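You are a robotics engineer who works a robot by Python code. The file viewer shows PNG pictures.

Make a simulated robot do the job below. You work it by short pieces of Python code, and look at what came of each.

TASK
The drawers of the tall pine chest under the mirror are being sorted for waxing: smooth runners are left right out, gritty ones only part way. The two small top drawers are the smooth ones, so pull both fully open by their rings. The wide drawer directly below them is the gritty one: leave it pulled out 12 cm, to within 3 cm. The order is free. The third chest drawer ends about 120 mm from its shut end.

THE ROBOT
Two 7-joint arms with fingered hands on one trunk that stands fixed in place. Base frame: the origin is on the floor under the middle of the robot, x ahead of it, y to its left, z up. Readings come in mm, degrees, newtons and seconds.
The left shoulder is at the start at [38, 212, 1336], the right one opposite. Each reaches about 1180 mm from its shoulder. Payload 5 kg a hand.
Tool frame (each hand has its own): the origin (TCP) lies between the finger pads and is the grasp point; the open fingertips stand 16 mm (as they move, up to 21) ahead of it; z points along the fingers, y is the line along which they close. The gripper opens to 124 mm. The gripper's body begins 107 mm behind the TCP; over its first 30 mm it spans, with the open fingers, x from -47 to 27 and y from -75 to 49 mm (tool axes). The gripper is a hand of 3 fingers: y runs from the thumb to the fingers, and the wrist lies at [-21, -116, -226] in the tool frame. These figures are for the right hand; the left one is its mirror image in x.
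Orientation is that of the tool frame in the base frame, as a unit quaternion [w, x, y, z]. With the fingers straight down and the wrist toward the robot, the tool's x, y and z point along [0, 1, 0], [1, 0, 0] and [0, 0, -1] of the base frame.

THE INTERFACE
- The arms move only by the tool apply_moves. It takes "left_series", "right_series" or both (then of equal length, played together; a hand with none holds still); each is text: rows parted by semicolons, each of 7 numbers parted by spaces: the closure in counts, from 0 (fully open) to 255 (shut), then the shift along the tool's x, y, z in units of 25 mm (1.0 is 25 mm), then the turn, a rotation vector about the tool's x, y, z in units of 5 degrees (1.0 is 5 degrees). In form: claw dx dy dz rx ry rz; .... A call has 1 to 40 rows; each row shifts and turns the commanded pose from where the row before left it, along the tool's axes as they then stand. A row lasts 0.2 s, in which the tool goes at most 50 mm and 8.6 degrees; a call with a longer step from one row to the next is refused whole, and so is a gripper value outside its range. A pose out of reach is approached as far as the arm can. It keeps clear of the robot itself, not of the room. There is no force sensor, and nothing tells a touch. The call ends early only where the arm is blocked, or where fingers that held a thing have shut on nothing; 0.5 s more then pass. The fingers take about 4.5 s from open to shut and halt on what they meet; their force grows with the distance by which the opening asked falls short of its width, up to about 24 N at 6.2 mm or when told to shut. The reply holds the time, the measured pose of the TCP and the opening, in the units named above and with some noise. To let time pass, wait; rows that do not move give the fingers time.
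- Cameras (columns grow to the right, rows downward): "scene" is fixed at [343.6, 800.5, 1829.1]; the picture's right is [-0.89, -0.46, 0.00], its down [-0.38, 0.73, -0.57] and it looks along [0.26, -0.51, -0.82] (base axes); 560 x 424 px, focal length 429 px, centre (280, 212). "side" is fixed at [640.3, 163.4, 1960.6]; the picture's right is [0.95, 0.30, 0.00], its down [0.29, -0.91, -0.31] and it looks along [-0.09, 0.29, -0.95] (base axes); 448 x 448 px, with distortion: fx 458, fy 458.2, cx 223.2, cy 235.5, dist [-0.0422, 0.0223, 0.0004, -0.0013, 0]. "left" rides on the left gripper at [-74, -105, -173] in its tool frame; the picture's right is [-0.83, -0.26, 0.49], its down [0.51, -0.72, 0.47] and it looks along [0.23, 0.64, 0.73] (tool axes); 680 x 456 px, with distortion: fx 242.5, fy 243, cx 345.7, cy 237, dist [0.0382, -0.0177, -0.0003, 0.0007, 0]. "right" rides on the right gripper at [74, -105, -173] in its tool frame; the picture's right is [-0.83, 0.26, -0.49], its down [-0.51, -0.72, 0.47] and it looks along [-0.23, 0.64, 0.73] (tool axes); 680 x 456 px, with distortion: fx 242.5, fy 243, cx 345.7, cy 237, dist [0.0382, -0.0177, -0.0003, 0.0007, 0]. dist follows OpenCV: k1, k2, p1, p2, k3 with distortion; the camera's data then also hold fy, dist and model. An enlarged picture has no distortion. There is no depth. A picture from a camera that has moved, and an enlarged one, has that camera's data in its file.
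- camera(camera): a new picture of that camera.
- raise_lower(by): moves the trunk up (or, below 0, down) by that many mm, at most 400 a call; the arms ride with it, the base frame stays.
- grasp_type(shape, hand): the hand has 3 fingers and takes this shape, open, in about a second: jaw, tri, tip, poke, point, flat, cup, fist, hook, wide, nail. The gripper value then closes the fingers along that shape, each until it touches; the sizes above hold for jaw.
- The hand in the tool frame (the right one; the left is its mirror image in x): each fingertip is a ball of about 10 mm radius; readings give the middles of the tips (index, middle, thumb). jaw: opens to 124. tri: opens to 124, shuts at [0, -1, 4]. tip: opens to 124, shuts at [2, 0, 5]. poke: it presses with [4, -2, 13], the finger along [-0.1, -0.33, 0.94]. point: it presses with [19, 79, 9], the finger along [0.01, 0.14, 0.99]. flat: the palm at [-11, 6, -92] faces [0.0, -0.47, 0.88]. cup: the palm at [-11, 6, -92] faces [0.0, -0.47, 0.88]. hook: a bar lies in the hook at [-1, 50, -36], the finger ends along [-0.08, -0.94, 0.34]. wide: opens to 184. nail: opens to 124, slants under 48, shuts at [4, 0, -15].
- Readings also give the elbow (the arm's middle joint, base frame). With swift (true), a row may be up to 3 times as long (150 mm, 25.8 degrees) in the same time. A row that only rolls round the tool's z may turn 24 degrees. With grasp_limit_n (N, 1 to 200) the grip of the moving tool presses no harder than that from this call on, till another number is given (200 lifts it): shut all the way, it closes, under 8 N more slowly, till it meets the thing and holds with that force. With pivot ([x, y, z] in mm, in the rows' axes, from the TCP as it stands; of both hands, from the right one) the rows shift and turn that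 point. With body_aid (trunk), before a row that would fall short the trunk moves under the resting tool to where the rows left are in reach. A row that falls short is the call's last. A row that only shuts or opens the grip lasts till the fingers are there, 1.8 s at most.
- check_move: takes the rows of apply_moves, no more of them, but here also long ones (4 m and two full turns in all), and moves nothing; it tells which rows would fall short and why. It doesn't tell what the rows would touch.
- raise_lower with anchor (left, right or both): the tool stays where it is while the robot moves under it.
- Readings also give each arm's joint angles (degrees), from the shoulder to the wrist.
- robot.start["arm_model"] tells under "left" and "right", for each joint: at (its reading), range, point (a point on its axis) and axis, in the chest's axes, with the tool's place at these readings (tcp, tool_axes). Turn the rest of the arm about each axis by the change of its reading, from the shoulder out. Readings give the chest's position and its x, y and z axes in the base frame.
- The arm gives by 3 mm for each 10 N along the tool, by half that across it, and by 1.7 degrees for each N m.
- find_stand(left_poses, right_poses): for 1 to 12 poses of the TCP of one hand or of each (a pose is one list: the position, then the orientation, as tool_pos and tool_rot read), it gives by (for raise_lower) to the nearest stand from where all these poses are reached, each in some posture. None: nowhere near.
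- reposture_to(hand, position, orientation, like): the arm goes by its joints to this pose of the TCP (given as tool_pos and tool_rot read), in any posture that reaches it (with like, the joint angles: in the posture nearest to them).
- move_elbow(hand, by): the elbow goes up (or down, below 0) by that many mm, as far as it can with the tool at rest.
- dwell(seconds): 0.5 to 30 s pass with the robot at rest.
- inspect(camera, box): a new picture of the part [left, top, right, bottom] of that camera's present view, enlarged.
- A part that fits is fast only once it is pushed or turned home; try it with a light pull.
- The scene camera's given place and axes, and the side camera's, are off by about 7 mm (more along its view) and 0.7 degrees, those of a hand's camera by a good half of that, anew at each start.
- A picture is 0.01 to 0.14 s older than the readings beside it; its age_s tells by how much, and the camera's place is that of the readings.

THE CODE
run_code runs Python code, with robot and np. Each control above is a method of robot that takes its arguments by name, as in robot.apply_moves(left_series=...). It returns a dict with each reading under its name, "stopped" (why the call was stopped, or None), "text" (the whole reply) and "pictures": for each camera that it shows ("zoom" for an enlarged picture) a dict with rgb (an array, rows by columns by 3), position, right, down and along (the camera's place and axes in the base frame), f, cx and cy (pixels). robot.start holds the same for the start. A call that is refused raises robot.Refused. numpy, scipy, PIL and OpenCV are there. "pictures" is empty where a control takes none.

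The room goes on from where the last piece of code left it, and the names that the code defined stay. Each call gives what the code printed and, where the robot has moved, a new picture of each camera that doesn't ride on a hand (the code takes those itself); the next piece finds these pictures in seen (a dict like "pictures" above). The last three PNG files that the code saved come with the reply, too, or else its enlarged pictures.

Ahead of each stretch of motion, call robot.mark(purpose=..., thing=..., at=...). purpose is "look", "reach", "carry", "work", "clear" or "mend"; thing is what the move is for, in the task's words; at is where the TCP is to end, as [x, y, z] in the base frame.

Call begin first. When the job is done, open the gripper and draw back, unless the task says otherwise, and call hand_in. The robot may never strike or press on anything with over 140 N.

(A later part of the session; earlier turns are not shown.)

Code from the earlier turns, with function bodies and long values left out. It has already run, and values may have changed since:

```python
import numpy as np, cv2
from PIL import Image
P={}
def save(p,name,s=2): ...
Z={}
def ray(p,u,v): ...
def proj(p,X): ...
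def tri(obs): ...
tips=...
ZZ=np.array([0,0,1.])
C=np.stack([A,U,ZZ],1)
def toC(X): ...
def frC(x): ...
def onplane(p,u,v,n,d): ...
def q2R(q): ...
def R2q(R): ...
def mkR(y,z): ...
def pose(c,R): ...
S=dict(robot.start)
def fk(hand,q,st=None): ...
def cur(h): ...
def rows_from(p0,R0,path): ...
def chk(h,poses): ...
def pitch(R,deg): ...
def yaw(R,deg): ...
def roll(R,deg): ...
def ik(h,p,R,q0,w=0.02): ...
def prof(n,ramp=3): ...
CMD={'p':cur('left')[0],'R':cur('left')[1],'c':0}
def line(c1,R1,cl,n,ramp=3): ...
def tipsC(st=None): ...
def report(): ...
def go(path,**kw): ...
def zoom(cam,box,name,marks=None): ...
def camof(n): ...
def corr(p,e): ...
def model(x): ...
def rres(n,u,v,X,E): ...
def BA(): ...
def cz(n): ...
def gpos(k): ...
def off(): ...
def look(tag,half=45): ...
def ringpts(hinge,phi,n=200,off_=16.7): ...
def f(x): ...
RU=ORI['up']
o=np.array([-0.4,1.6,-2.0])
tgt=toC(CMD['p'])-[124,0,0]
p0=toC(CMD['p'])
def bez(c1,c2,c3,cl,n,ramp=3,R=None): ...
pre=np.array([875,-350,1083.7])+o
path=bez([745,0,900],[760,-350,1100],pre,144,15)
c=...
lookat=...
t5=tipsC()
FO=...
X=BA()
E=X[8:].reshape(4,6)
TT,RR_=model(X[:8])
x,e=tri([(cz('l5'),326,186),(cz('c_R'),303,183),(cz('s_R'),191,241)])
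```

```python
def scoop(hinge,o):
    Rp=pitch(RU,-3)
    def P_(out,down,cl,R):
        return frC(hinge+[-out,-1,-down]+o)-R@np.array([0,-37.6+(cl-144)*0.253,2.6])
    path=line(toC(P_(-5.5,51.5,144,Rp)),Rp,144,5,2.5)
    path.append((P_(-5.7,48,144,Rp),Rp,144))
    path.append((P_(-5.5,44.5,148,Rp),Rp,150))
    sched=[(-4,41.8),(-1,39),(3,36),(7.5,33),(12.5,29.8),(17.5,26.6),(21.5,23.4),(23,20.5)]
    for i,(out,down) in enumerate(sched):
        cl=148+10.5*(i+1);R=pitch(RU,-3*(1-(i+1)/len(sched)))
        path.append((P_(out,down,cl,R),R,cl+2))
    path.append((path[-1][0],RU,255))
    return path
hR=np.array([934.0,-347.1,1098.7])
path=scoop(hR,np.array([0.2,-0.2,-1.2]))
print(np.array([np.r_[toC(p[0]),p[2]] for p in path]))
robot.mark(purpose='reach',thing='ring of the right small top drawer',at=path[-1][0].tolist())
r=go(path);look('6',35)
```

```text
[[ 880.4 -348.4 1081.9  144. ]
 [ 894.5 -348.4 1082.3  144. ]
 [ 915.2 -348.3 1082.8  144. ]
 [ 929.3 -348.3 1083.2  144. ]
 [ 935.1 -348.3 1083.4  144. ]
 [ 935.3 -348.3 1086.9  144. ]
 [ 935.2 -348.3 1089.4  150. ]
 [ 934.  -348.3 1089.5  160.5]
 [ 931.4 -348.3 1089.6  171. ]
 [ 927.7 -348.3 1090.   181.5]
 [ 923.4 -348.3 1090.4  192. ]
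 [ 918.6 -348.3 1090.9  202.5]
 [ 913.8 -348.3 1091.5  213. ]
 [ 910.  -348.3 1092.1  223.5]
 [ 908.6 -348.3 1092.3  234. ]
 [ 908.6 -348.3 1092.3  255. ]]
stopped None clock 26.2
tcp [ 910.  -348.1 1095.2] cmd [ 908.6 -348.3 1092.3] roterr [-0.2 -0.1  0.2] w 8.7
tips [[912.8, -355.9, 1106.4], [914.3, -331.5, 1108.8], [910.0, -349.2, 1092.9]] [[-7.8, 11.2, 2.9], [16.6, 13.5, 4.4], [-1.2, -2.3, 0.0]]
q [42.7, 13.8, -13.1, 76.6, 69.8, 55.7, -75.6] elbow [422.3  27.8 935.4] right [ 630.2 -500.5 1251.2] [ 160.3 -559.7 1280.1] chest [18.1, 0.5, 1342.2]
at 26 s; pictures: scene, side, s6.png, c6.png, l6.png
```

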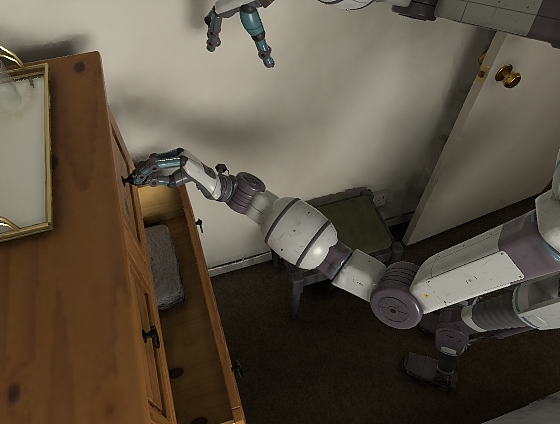

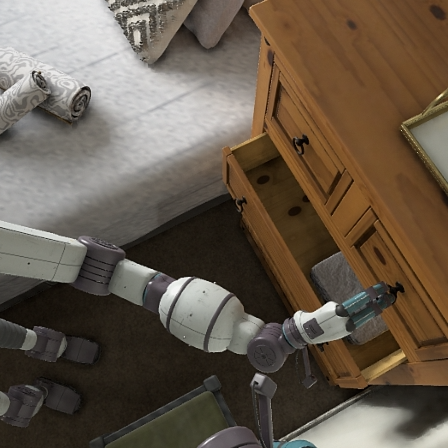

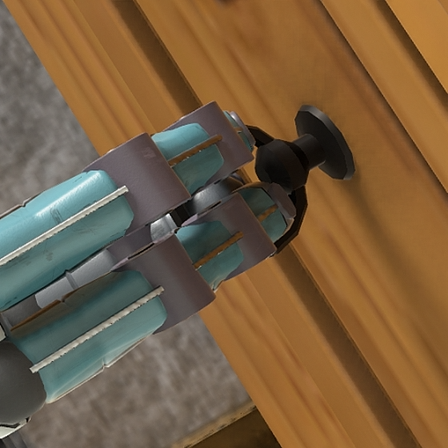

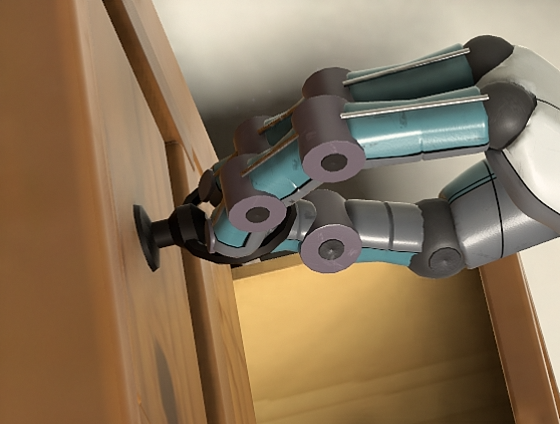

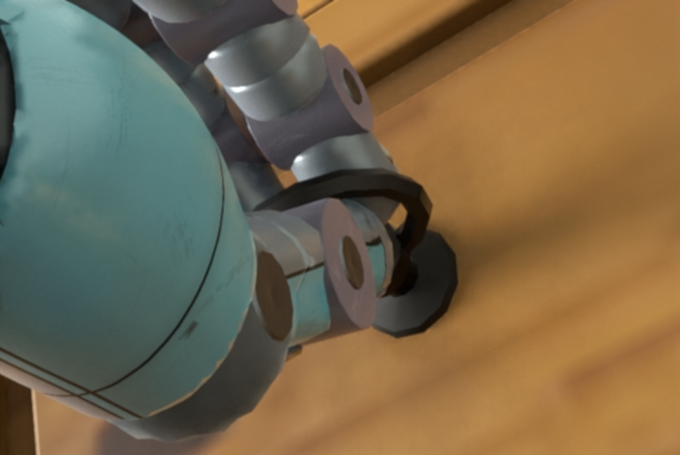

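```python
DIR=np.array([-np.cos(np.radians(0.15)),np.sin(np.radians(0.15)),0])
gR=toC(CMD['p']);tgt=gR+190*DIR
robot.mark(purpose='work',thing='right small top drawer, pulled fully open by its ring',at=frC(gR+300*DIR).tolist())
r=go(line(tgt,RU,255,12,2.5))
P['right7']=robot.camera(camera='right')['pictures']['right'];save(P['right7'],'right7.png')
zoom('side',[250,190,448,388],'s7')
zoom('left',[266,237,416,337],'l7')
```

```text
stopped None clock 29.1
tcp [ 718.6 -345.9 1096. ] cmd [ 718.6 -347.8 1092.3] roterr [-0.4  0.   0.3] w 4.3
tips [[722.3, -355.0, 1106.1], [723.9, -329.8, 1109.3], [718.6, -347.1, 1093.7]] [[-9.0, 10.1, 3.7], [16.2, 13.2, 5.4], [-1.2, -2.3, 0.0]]
q [30.1, 12.2, -23.1, 98.6, 73.1, 64.7, -92.0] elbow [343.   82.2 888.9] right [ 631.2 -501.4 1252.5] [ 160.3 -559.7 1280.1] chest [18.0, 0.5, 1342.4]
at 29 s; pictures: scene, side, right7.png, s7.png, l7.png
```

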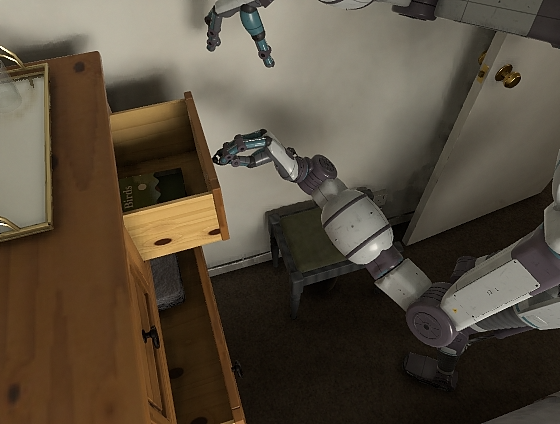

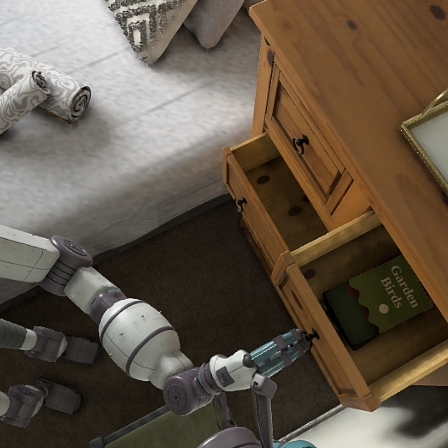

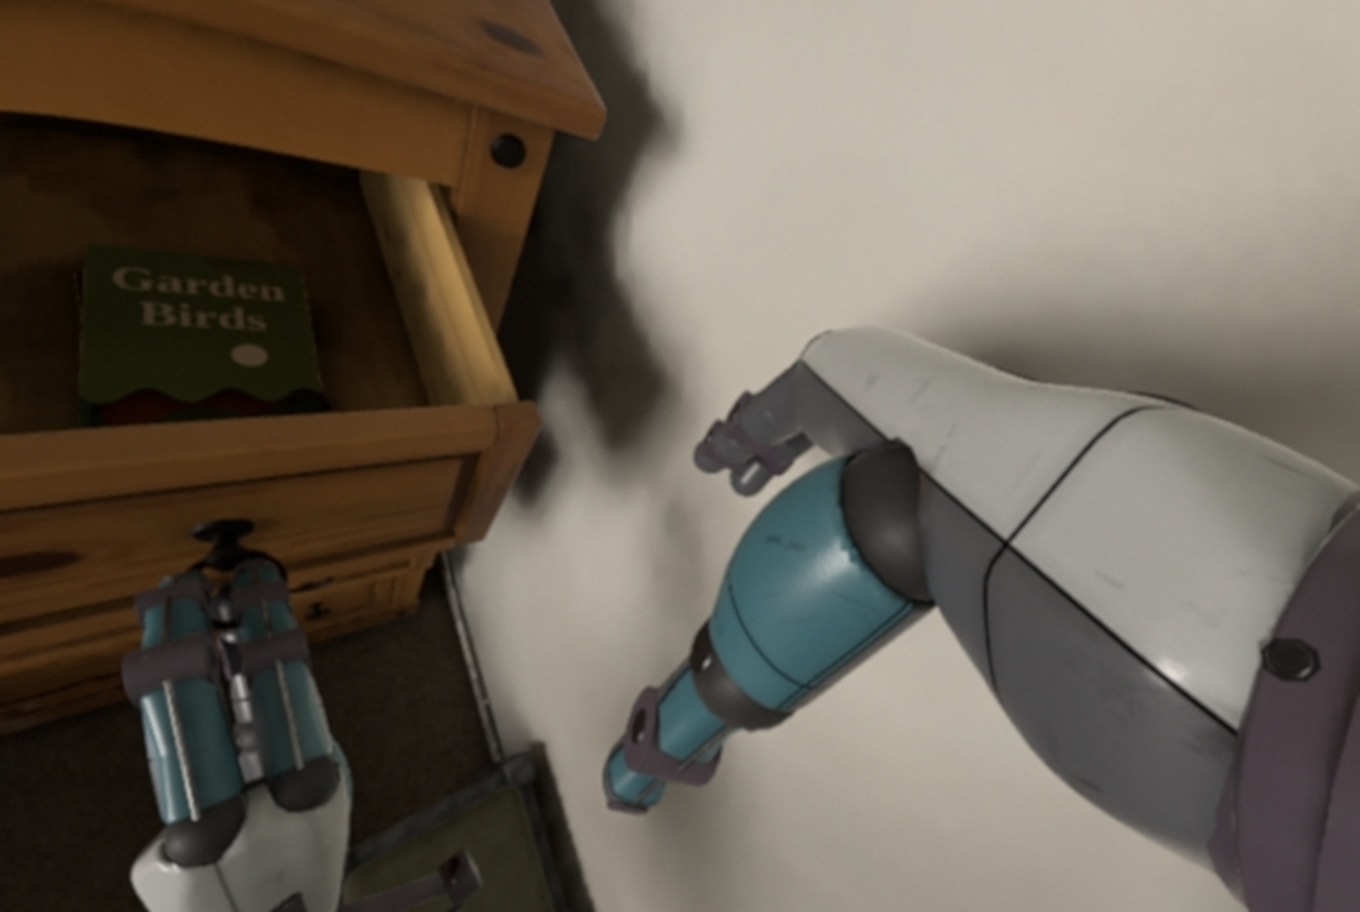

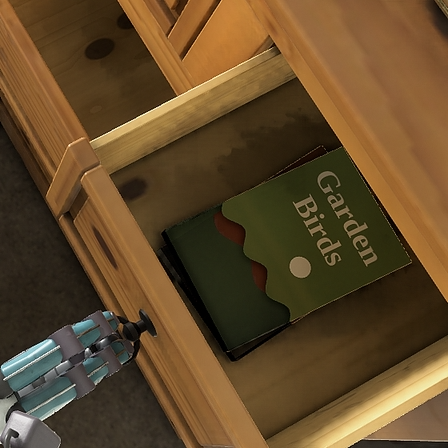

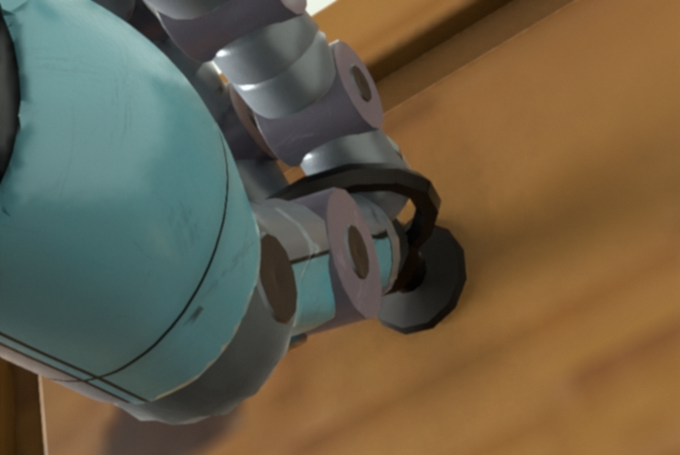

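```python
print('back',toC(onplane(corr(P['right7'],E[3]),100/2,132/2,ZZ,1000)))
d=190
for step in (70,22,22,22,22,22,22):
    d+=step
    r=go(line(gR+d*DIR,RU,255,5 if step>30 else 2,2 if step>30 else 1))
    lag=toC(S['left_tool_pos'])[0]-toC(CMD['p'])[0]
    print('== d',d,'lag',round(lag,1))
    if r['stopped'] or lag>2.8 or S['left_gripper_width']<0.3:break
look('8',45)
```

```text
back [1194.5 -293.7 1000. ]
stopped None clock 30.6
tcp [ 650.9 -344.7 1096.7] cmd [ 648.6 -347.6 1092.3] roterr [-0.3  0.   0.1] w 4.2
tips [[654.6, -353.7, 1106.8], [655.7, -328.8, 1108.4], [651.0, -345.9, 1094.4]] [[-9.0, 10.1, 3.7], [16.0, 11.6, 4.8], [-1.2, -2.3, 0.0]]
q [27.3, 12.3, -29.2, 103.9, 72.6, 69.9, -97.0] elbow [326.9  97.6 882. ] right [ 631.7 -501.1 1252.8] [ 159.3 -557.5 1280.3] chest [18.6, 1.1, 1342.5]
== d 260 lag 2.3
stopped None clock 31.6
tcp [ 630.9 -346.5 1096.3] cmd [ 626.6 -347.6 1092.3] roterr [-0.4 -0.1  0.2] w 4.3
tips [[634.5, -355.5, 1106.4], [635.6, -330.5, 1108.0], [630.9, -347.7, 1094.0]] [[-9.0, 10.1, 3.7], [16.0, 11.6, 4.8], [-1.2, -2.3, 0.0]]
q [27.0, 12.8, -31.6, 105.1, 72.7, 72.1, -98.6] elbow [323.  101.8 879.3] right [ 630.8 -500.9 1252.3] [ 159.3 -557.5 1280.3] chest [18.3, 1.4, 1342.4]
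== d 282 lag 4.3
at 32 s; pictures: scene, side, s8.png, c8.png, l8.png
```

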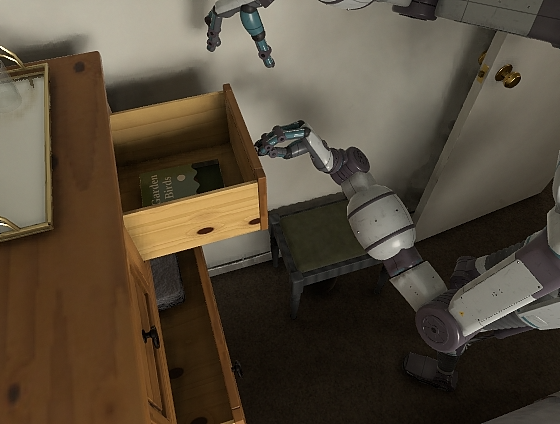

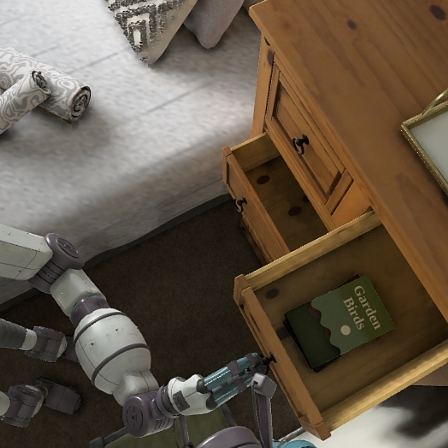

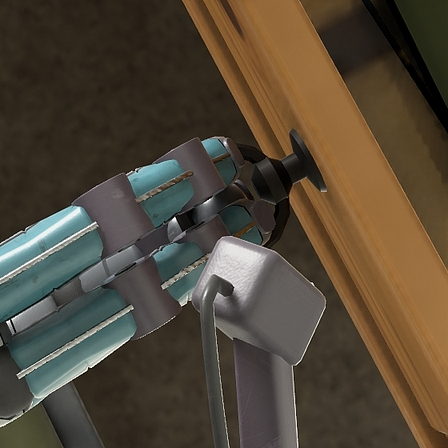

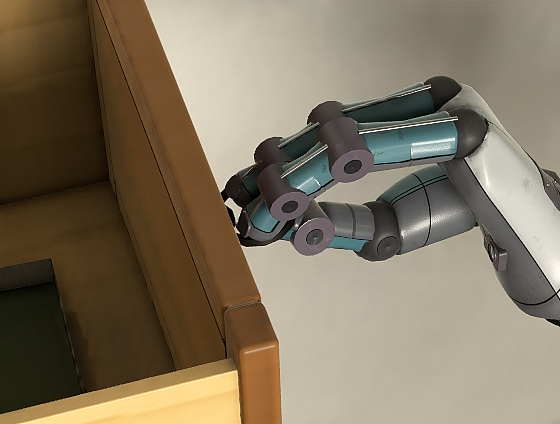

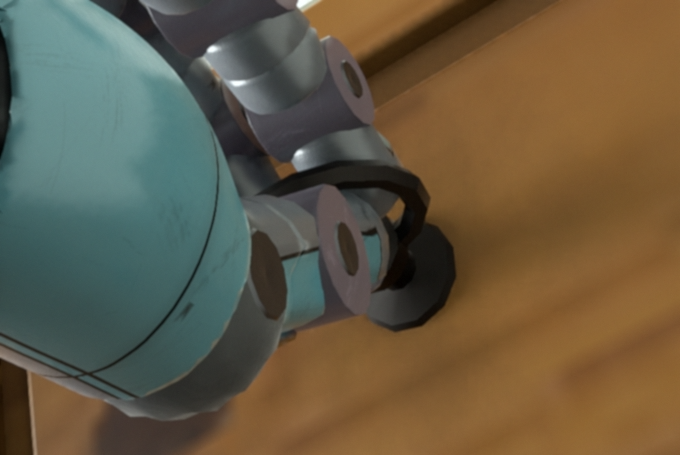

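```python
ft0=np.array(S['left_fingertips'])
for step in (16,20,20,20,20,20):
    d+=step
    r=go(line(gR+d*DIR,RU,255,2,1))
    lag=toC(S['left_tool_pos'])[0]-toC(CMD['p'])[0];df=np.abs(np.array(S['left_fingertips'])-ft0).max()
    print('== d',d,'lag',round(lag,1),df)
    if r['stopped'] or lag>6.5 or df>2.5:break
look('9',45)
```

```text
stopped None clock 32.6
tcp [ 612.2 -345.6 1095.7] cmd [ 610.6 -347.5 1092.3] roterr [-0.3 -0.   0.2] w 4.7
tips [[615.8, -354.6, 1105.8], [615.8, -331.4, 1108.1], [612.2, -346.7, 1093.4]] [[-9.0, 10.1, 3.7], [14.2, 12.3, 3.7], [-1.2, -2.3, 0.0]]
q [26.0, 12.0, -32.4, 106.3, 71.6, 72.5, -99.5] elbow [314.7  97.5 877.3] right [ 630.3 -501.8 1251.9] [ 158.1 -560.9 1281. ] chest [18.5, 0.8, 1342.3]
== d 298 lag 1.6 1.8000000000000007
stopped None clock 33.6
tcp [ 590.9 -346.1 1095.3] cmd [ 590.6 -347.5 1092.3] roterr [-0.4  0.1  0.3] w 4.5
tips [[594.6, -355.1, 1105.4], [594.5, -331.9, 1107.7], [591.4, -346.8, 1092.8]] [[-9.0, 10.1, 3.7], [14.2, 12.3, 3.7], [-0.7, -2.5, 0.5]]
q [26.1, 12.8, -35.3, 107.5, 71.8, 74.9, -101.3] elbow [313.9 106.  879.1] right [ 630.4 -501.8 1251.9] [ 156.  -560.1 1278.7] chest [17.3, 0.4, 1342.3]
== d 318 lag 0.3 1.8000000000000007
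stopped None clock 34.5
tcp [ 582.2 -342.4 1095.9] cmd [ 570.6 -347.4 1092.3] roterr [-0.2  0.2  0.1] w 3.4
tips [[585.9, -351.5, 1106.0], [587.5, -327.7, 1109.8], [583.3, -344.5, 1091.2]] [[-9.0, 10.1, 3.7], [14.8, 13.9, 5.4], [-2.1, -4.7, 1.0]]
q [25.3, 12.0, -35.7, 108.2, 70.9, 75.4, -101.9] elbow [309.5 105.2 877.7] right [ 633.  -499.4 1251.1] [ 156.  -560.1 1278.7] chest [19.7, 2.6, 1341.3]
== d 338 lag 11.6 2.4000000000000004
at 35 s; pictures: scene, side, s9.png, c9.png, l9.png
```

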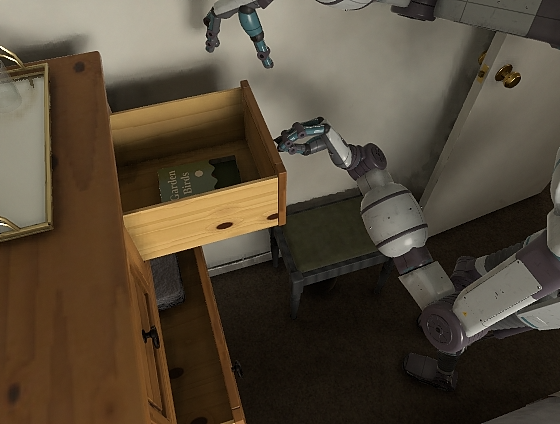

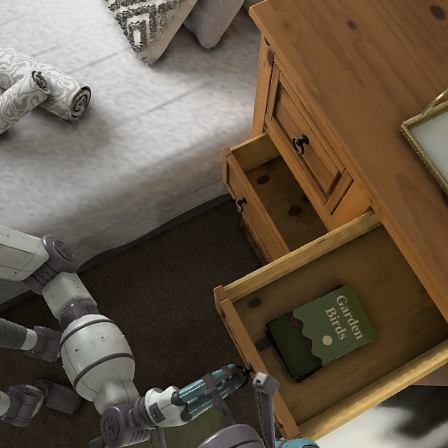

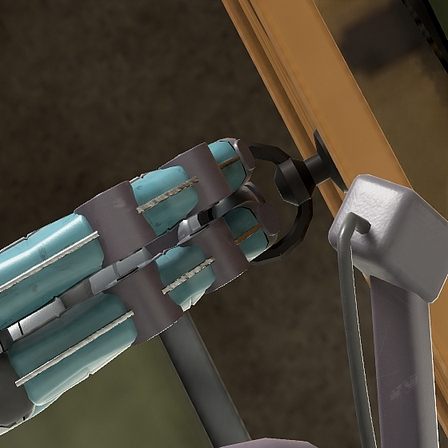

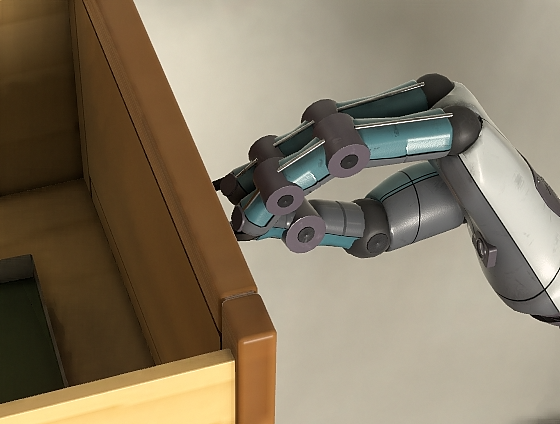

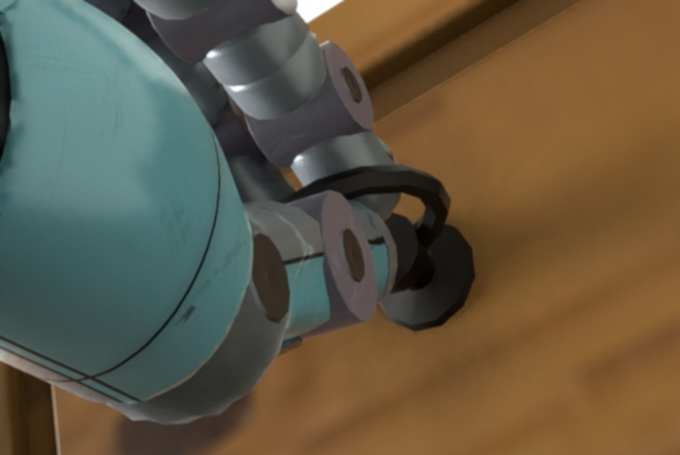

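```python
zoom('scene',[230,150,330,226],'cR_stop')
def release(ease):
    p0=toC(CMD['p'])
    return [(frC(p0+[da,0,dz]),RU,cl) for da,dz,cl in [(ease*.6,0,255),(ease,0,244),(ease,-0.5,233),(ease,-1,221),(ease-2,-2,210),(ease-9,-3,199),(ease-19,-4,187),(ease-26,-4,176)]]
path=release(9)
robot.mark(purpose='clear',thing='ring of the right small top drawer',at=path[-1][0].tolist())
r=go(path)
pre=np.array([875,11.8,1082.])
path=bez([530,-60,1085],[600,12,1083],pre,144,16)
c=robot.check_move(left_series=rows_from(CMD['p'],CMD['R'],path+[(frC(pre+[d_,0,0]),RU,144) for d_ in (30,62,0,-100,-200,-300,-370)]));print(c['text'])
if 'every row is in reach' in c['text'] and abs(off()[0])<3:
    robot.mark(purpose='reach',thing='ring of the left small top drawer',at=frC(pre).tolist())
    r=go(path)
    lookat('10',TT['L']-[15,0,15],45)
    for n in ('s10','c10','l10'):print(n,proj(cz(n),frC(TT['L'])),proj(cz(n),tipsC()@C.T).ravel())
```

```text
stopped None clock 37.2
tcp [ 555.1 -347.  1089.6] cmd [ 553.6 -347.4 1088.3] roterr [-0.  -0.2  0.1] w 37.9
tips [[559.5, -356.4, 1118.6], [560.5, -330.7, 1118.5], [557.8, -346.3, 1059.9]] [[-9.3, 29.0, 4.5], [16.4, 28.9, 5.4], [0.7, -29.7, 2.7]]
q [25.2, 12.4, -39.0, 108.7, 70.6, 78.0, -103.1] elbow [308.3 105.1 873.9] right [ 630.5 -500.4 1251.6] [ 156.  -560.1 1278.7] chest [18.7, 0.2, 1341.1]
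every row is in reach
left fingertips at the last pose, as now bent (base frame): [[357.0, 365.0, 1112.0], [340.0, 382.0, 1112.0], [350.0, 369.0, 1053.0]]
stopped None clock 40.9
tcp [ 875.7   11.7 1081.8] cmd [ 875.    11.8 1082. ] roterr [-0.1  0.   0.1] w 52.9
tips [[881.2, 2.7, 1117.6], [881.0, 27.4, 1118.7], [878.5, 11.9, 1044.1]] [[-8.9, 35.8, 5.6], [15.8, 36.9, 5.4], [0.2, -37.7, 2.7]]
q [4.3, 54.8, -9.0, 106.5, 97.8, 75.2, -66.7] elbow [ 434.1  412.6 1053.6] right [ 630.5 -500.6 1252. ] [ 153.8 -560.6 1277.9] chest [18.7, -0.3, 1342.5]
s10 [[255.8 182.8]] [178.2 227.1 148.6 179.4 143.5 291.3]
c10 [[207.5 213.6]] [319.2 131.1 331.7 191.9 365.1 220.1]
l10 [[336.  194.9]] [232.7  -4.2 119.5  57.4 299.2 411.8]
at 41 s; pictures: scene, side, s10.png, c10.png, l10.png
```

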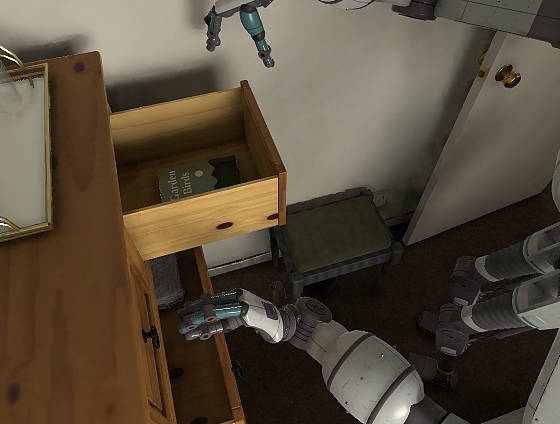

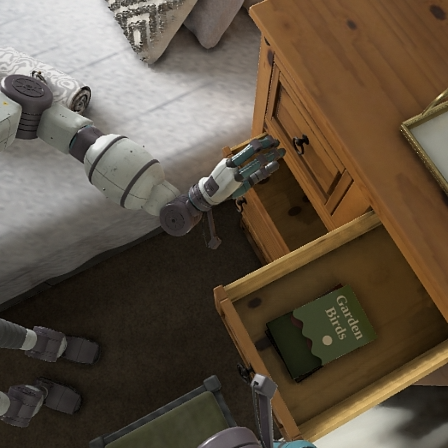

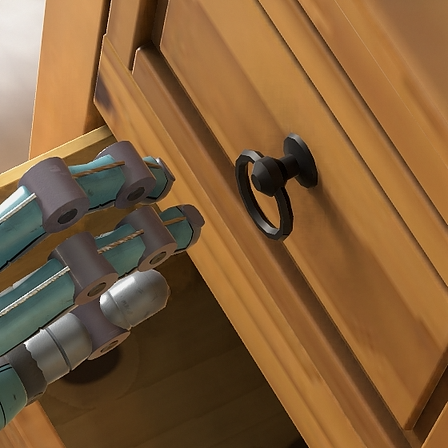

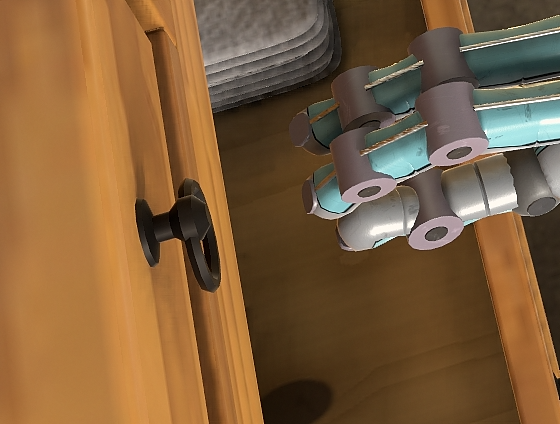

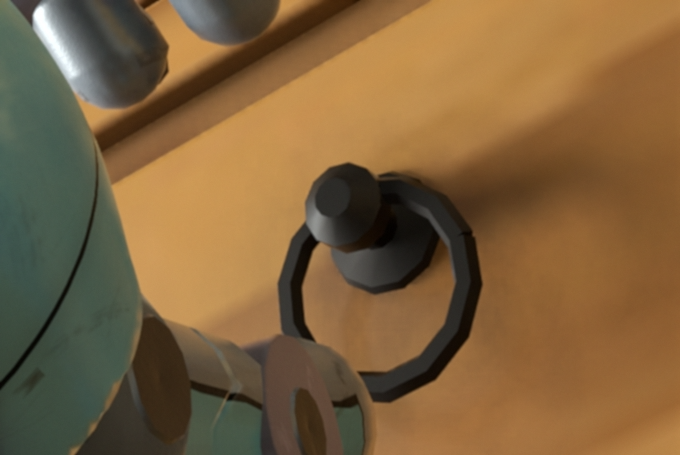

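```python
x,e=tri([(cz('l10'),334,196),(cz('c_L'),346,180),(cz('s_L'),184,211)]);print(toC(x),e,off())
hL=toC(x)+[7.1,0,0]
path=scoop(hL,np.array([-0.4,0,-0.3]))
gL=toC(path[-1][0])
c=robot.check_move(left_series=rows_from(CMD['p'],CMD['R'],path+[(frC(gL+d_*DIR),RU,255) for d_ in range(30,370,30)]));print(c['text'])
if 'every row is in reach' in c['text']:
    robot.mark(purpose='reach',thing='ring of the left small top drawer',at=path[-1][0].tolist())
    r=go(path);look('11',35)
```

```text
[ 928.2   13.2 1099. ] [0.4 0.5 0.1] [-0.7  0.1  0.2]
every row is in reach
left fingertips at the last pose, as now bent (base frame): [[388.0, 397.0, 1131.0], [370.0, 415.0, 1132.0], [380.0, 402.0, 1057.0]]
stopped None clock 45.9
tcp [ 910.5   12.4 1098.5] cmd [ 909.3   12.2 1093.5] roterr [-0.3  0.   0.1] w 1.4
tips [[914.7, 3.3, 1105.5], [915.4, 28.7, 1107.5], [912.6, 12.6, 1089.0]] [[-9.0, 7.0, 4.3], [16.4, 8.9, 5.0], [0.2, -9.5, 2.1]]
q [7.7, 55.6, -8.3, 103.5, 99.3, 72.2, -65.8] elbow [ 450.2  402.6 1058.6] right [ 630.5 -501.7 1250.3] [ 158.6 -560.6 1277.9] chest [20.3, -0.6, 1342.1]
at 46 s; pictures: scene, side, s11.png, c11.png, l11.png
```

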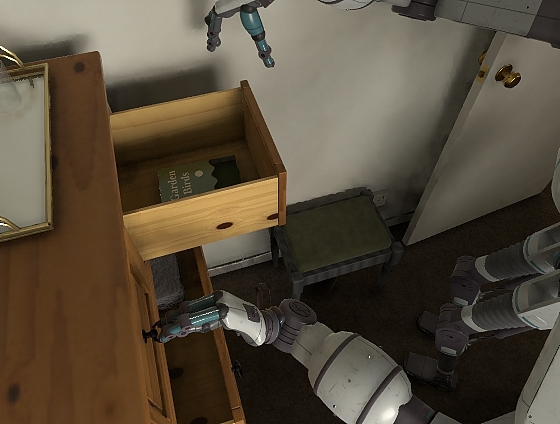

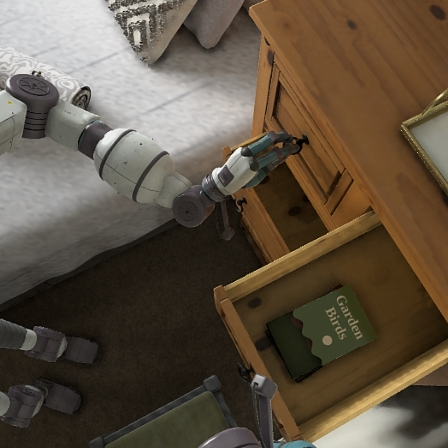

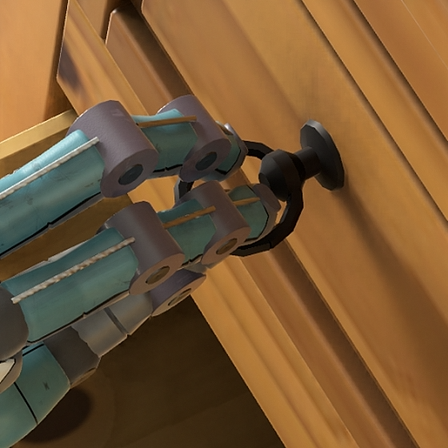

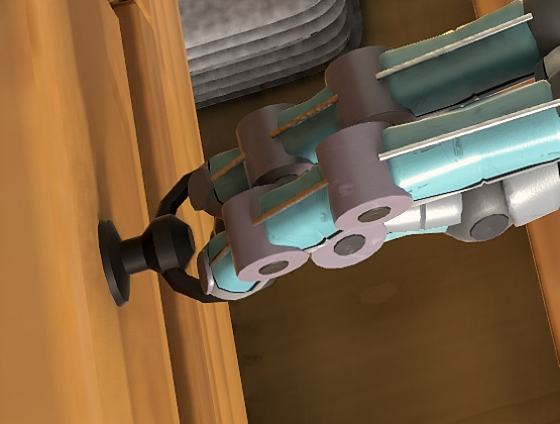

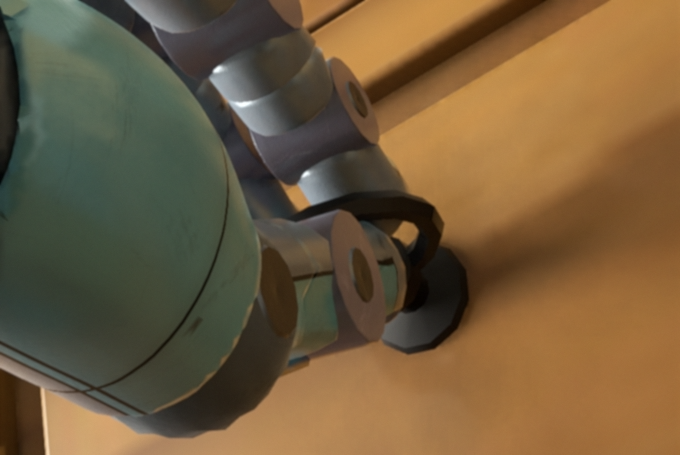

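```python
robot.mark(purpose='work',thing='left small top drawer, pulled fully open by its ring',at=frC(gL+327*DIR).tolist())
r=go(line(gL+306*DIR,RU,255,17,3))
lag=-off()[0];print('lag',lag)
if not r['stopped'] and lag<6:
    r=go(line(gL+334*DIR,RU,255,3,1));print('lag',-off()[0])
look('12',45)
```

```text
stopped None clock 49.9
tcp [ 605.5   13.9 1098.4] cmd [ 603.3   13.  1093.5] roterr [-0.3 -0.1  0.2] w 1.6
tips [[609.5, 6.8, 1105.4], [610.8, 30.8, 1107.9], [607.4, 14.2, 1091.2]] [[-7.1, 7.0, 4.1], [16.9, 9.4, 5.3], [0.3, -7.2, 1.9]]
q [-15.7, 48.9, -14.1, 135.2, 82.0, 88.9, -84.1] elbow [ 331.3  471.  1045. ] right [ 629.9 -500.6 1252.2] [ 159.2 -562.  1279.8] chest [20.3, -0.8, 1342.2]
lag 2.2319893396485213
stopped None clock 50.9
tcp [ 584.5   13.8 1097.5] cmd [ 575.3   13.1 1093.5] roterr [-0.3 -0.   0.2] w 1.0
tips [[588.7, 7.3, 1105.3], [591.1, 30.5, 1107.6], [586.4, 14.1, 1090.3]] [[-6.5, 7.8, 4.3], [16.8, 10.0, 6.6], [0.3, -7.2, 1.9]]
q [-16.8, 47.5, -15.6, 136.7, 79.3, 89.4, -85.4] elbow [ 318.6  472.7 1038.7] right [ 631.7 -501.8 1251.3] [ 159.2 -562.  1279.8] chest [19.5, 1.2, 1341.5]
lag 9.230096301364142
at 51 s; pictures: scene, side, s12.png, c12.png, l12.png
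```

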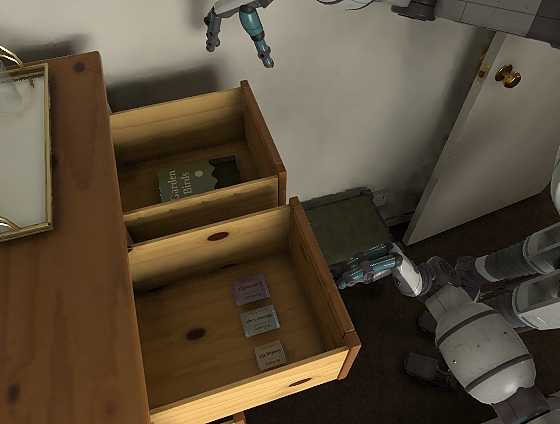

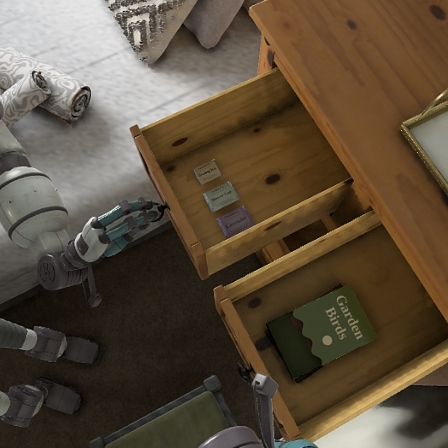

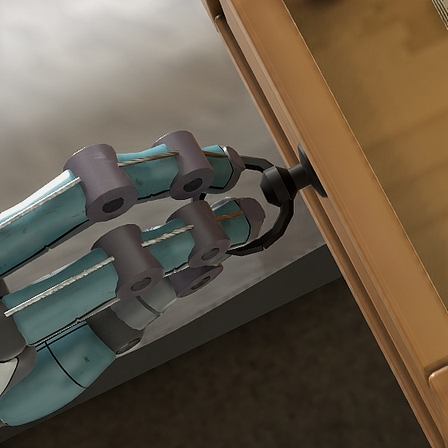

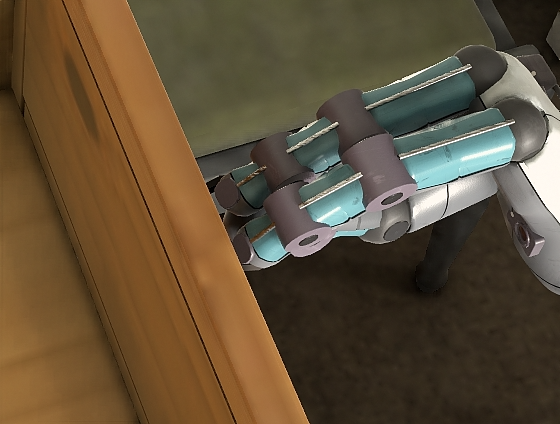

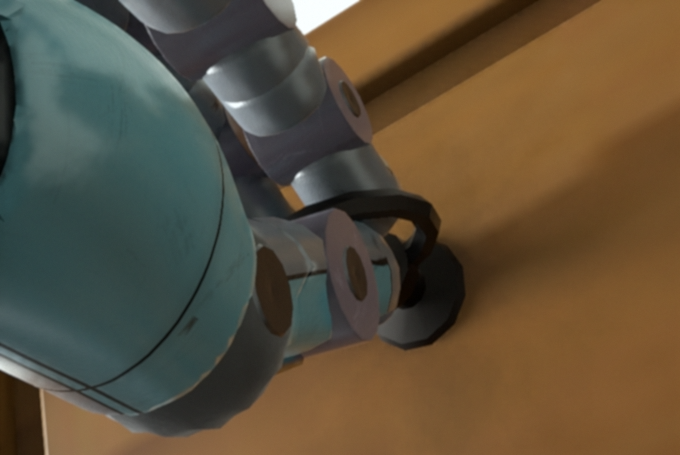

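```python
p0=toC(CMD['p']);ease=7
seq=[(ease*.6,0,255),(ease,0,244),(ease,-0.5,233),(ease,-1,221),(ease-2,-2,210),(ease-9,-3,199),(ease-21,-5,187),(ease-37,-9,176),(ease-55,-15,165),(ease-73,-22,154),(ease-89,-29,143),(ease-101,-35,132),(ease-107,-38,120)]
path=[(frC(p0+[da,0,dz]),RU,cl) for da,dz,cl in seq]
c=robot.check_move(left_series=rows_from(CMD['p'],CMD['R'],path));print(c['text'])
if 'every row is in reach' in c['text']:
    robot.mark(purpose='clear',thing='ring of the left small top drawer',at=path[-1][0].tolist())
    r=go(path)
    zoom('side',[185,215,305,335],'sF')
    zoom('scene',[190,356,280,424],'cF')
    P['leftF']=robot.camera(camera='left')['pictures']['left'];save(P['leftF'],'leftF.png')
    for k,dd in (('L',325),('R',325),('WL',120),('WR',120)):print(k,proj(corr(P['leftF'],E[2]),frC(TT[k]+dd*DIR)))
```

```text
every row is in reach
left fingertips at the last pose, as now bent (base frame): [[334.0, 346.0, 1065.0], [318.0, 364.0, 1067.0], [327.0, 349.0, 1050.0]]
stopped None clock 54.8
tcp [ 476.6   14.5 1056.1] cmd [ 475.3   13.1 1055.5] roterr [-0.1 -0.1  0. ] w 60.7
tips [[481.1, 5.7, 1097.6], [481.6, 30.3, 1097.3], [479.6, 14.4, 1012.8]] [[-8.8, 41.5, 4.6], [15.8, 41.2, 5.0], [-0.2, -43.3, 3.0]]
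q [-20.7, 40.1, -27.0, 136.1, 64.2, 93.2, -86.0] elbow [ 245.8  473.5 1015.6] right [ 628.5 -500.6 1251.6] [ 158.6 -559.7 1280. ] chest [19.1, -0.3, 1342.6]
L [[377.5 291.7]]
R [[673.7 132.7]]
WL [[491.5 517.1]]
WR [[697.5 343.5]]
at 55 s; pictures: scene, side, sF.png, cF.png, leftF.png
```

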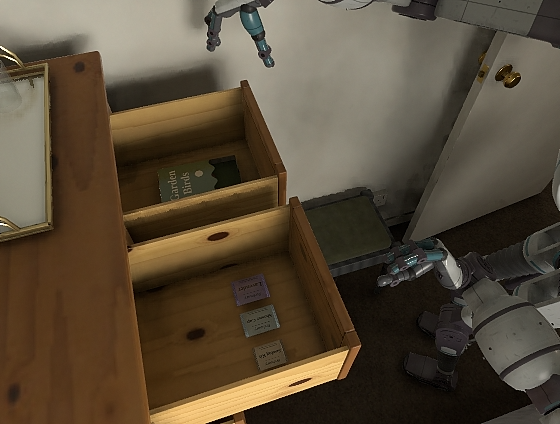

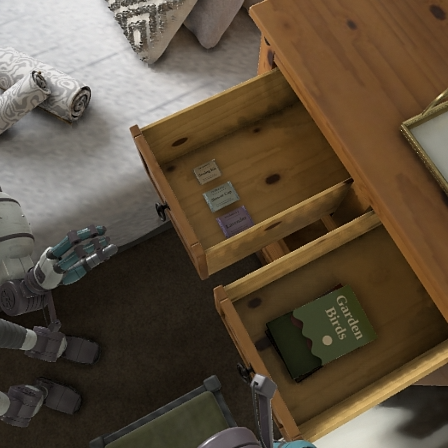

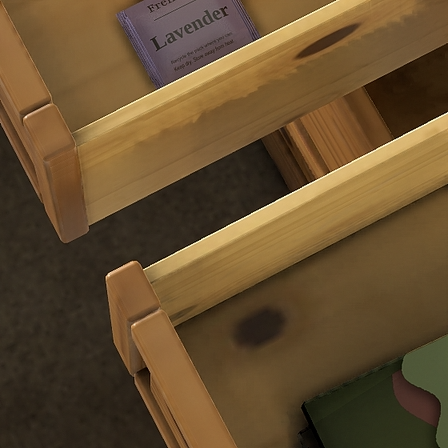

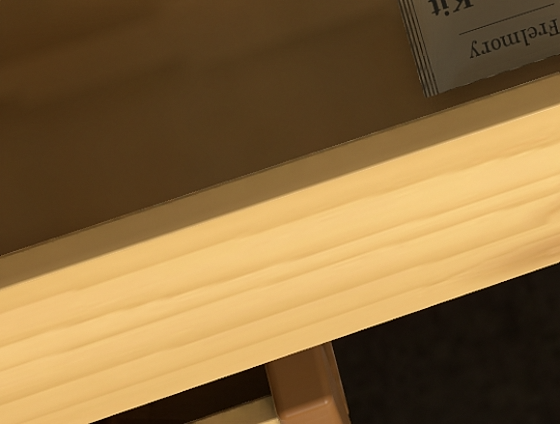

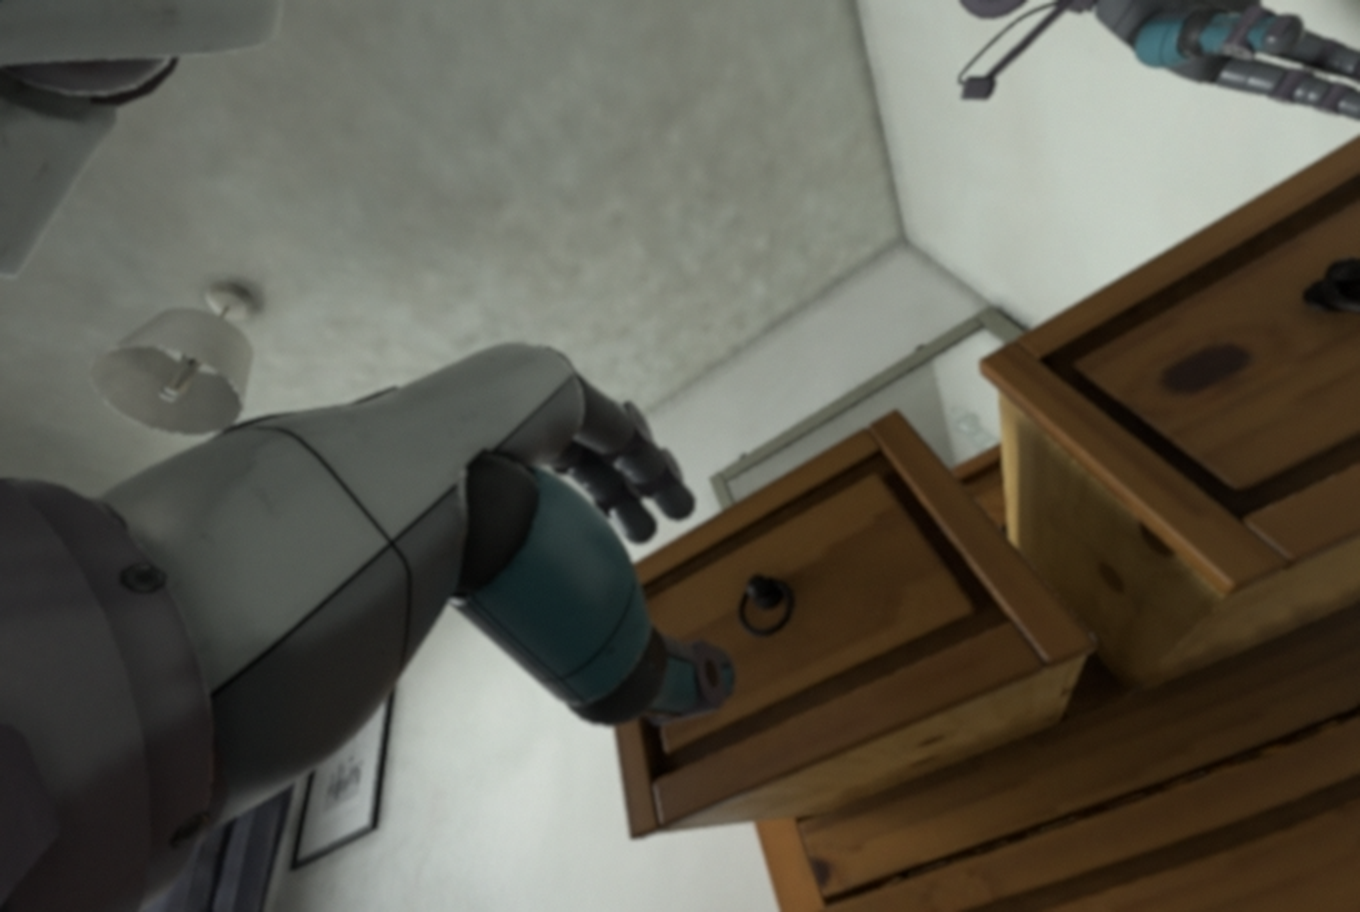

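```python
# front top edges, now and when shut
print('wide now',toC(onplane(cz('cF'),335,395,ZZ,920)),toC(onplane(cz('sF'),318,150,ZZ,920)))
print('wide shut',toC(onplane(cz('r_a'),465,421,ZZ,920)),toC(onplane(cz('s_b'),335,351,ZZ,920)),toC(onplane(corr(P['left1'],E[2]),728/2,417/2,ZZ,920)))
print('wide stud after pull',toC(onplane(cz('s4'),262,184,ZZ,837)),'shut',TT['WL'])
print('small now',toC(onplane(cz('sF'),25,117,ZZ,1182)),toC(onplane(cz('sF'),107,276,ZZ,1182)))
print('small shut',toC(onplane(cz('r_a'),499,228,ZZ,1182)))
a=Z['cR_stop']['rgb'].astype(float);b=zoom('scene',[230,150,330,226],'cR_end')['rgb'].astype(float)
print('right drawer shift since its stop (px)',cv2.phaseCorrelate(a[:240,:330].mean(2),b[:240,:330].mean(2)))
```

```text
wide now [825.1 161.2 920. ] [ 796.  -140.2  920. ]
wide shut [ 948.3 -497.6  920. ] [ 948.6 -473.9  920. ] [944.8 157.  920. ]
wide stud after pull [807.3  42.3 837. ] shut [928.3  39.  837. ]
small now [ 622.8 -110.6 1182. ] [ 621.9 -197.2 1182. ]
small shut [ 949.1 -499.9 1182. ]
right drawer shift since its stop (px) ((0.08428127886253378, -0.026745242946745407), 0.5744298960905789)
at 55 s; pictures: cR_end.png
```

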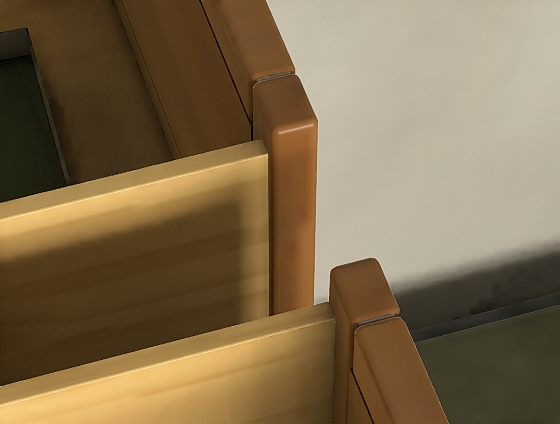

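```python
p=zoom('side',[250,228,305,283],'sW');im=np.ascontiguousarray(p['rgb'].astype(np.uint8)).copy()
for zz,col in ((920,(0,255,0)),(722,(0,200,255))):
    for uv in proj(cz('sW'),np.array([frC([826,u,zz]) for u in np.arange(-200,-40,6)])):cv2.circle(im,(int(uv[0]),int(uv[1])),2,col,-1)
Image.fromarray(im).save('sW.png')
```

```text
at 55 s; pictures: sW.png
```

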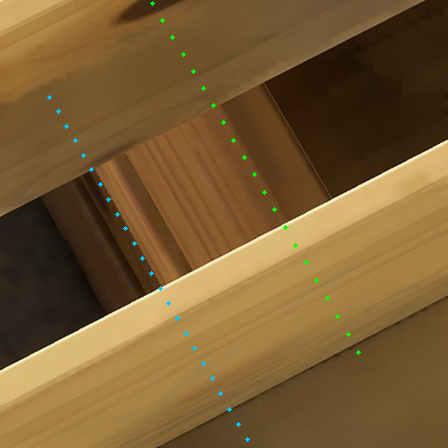

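Request:
hand_in()

```text
Handed in.
```

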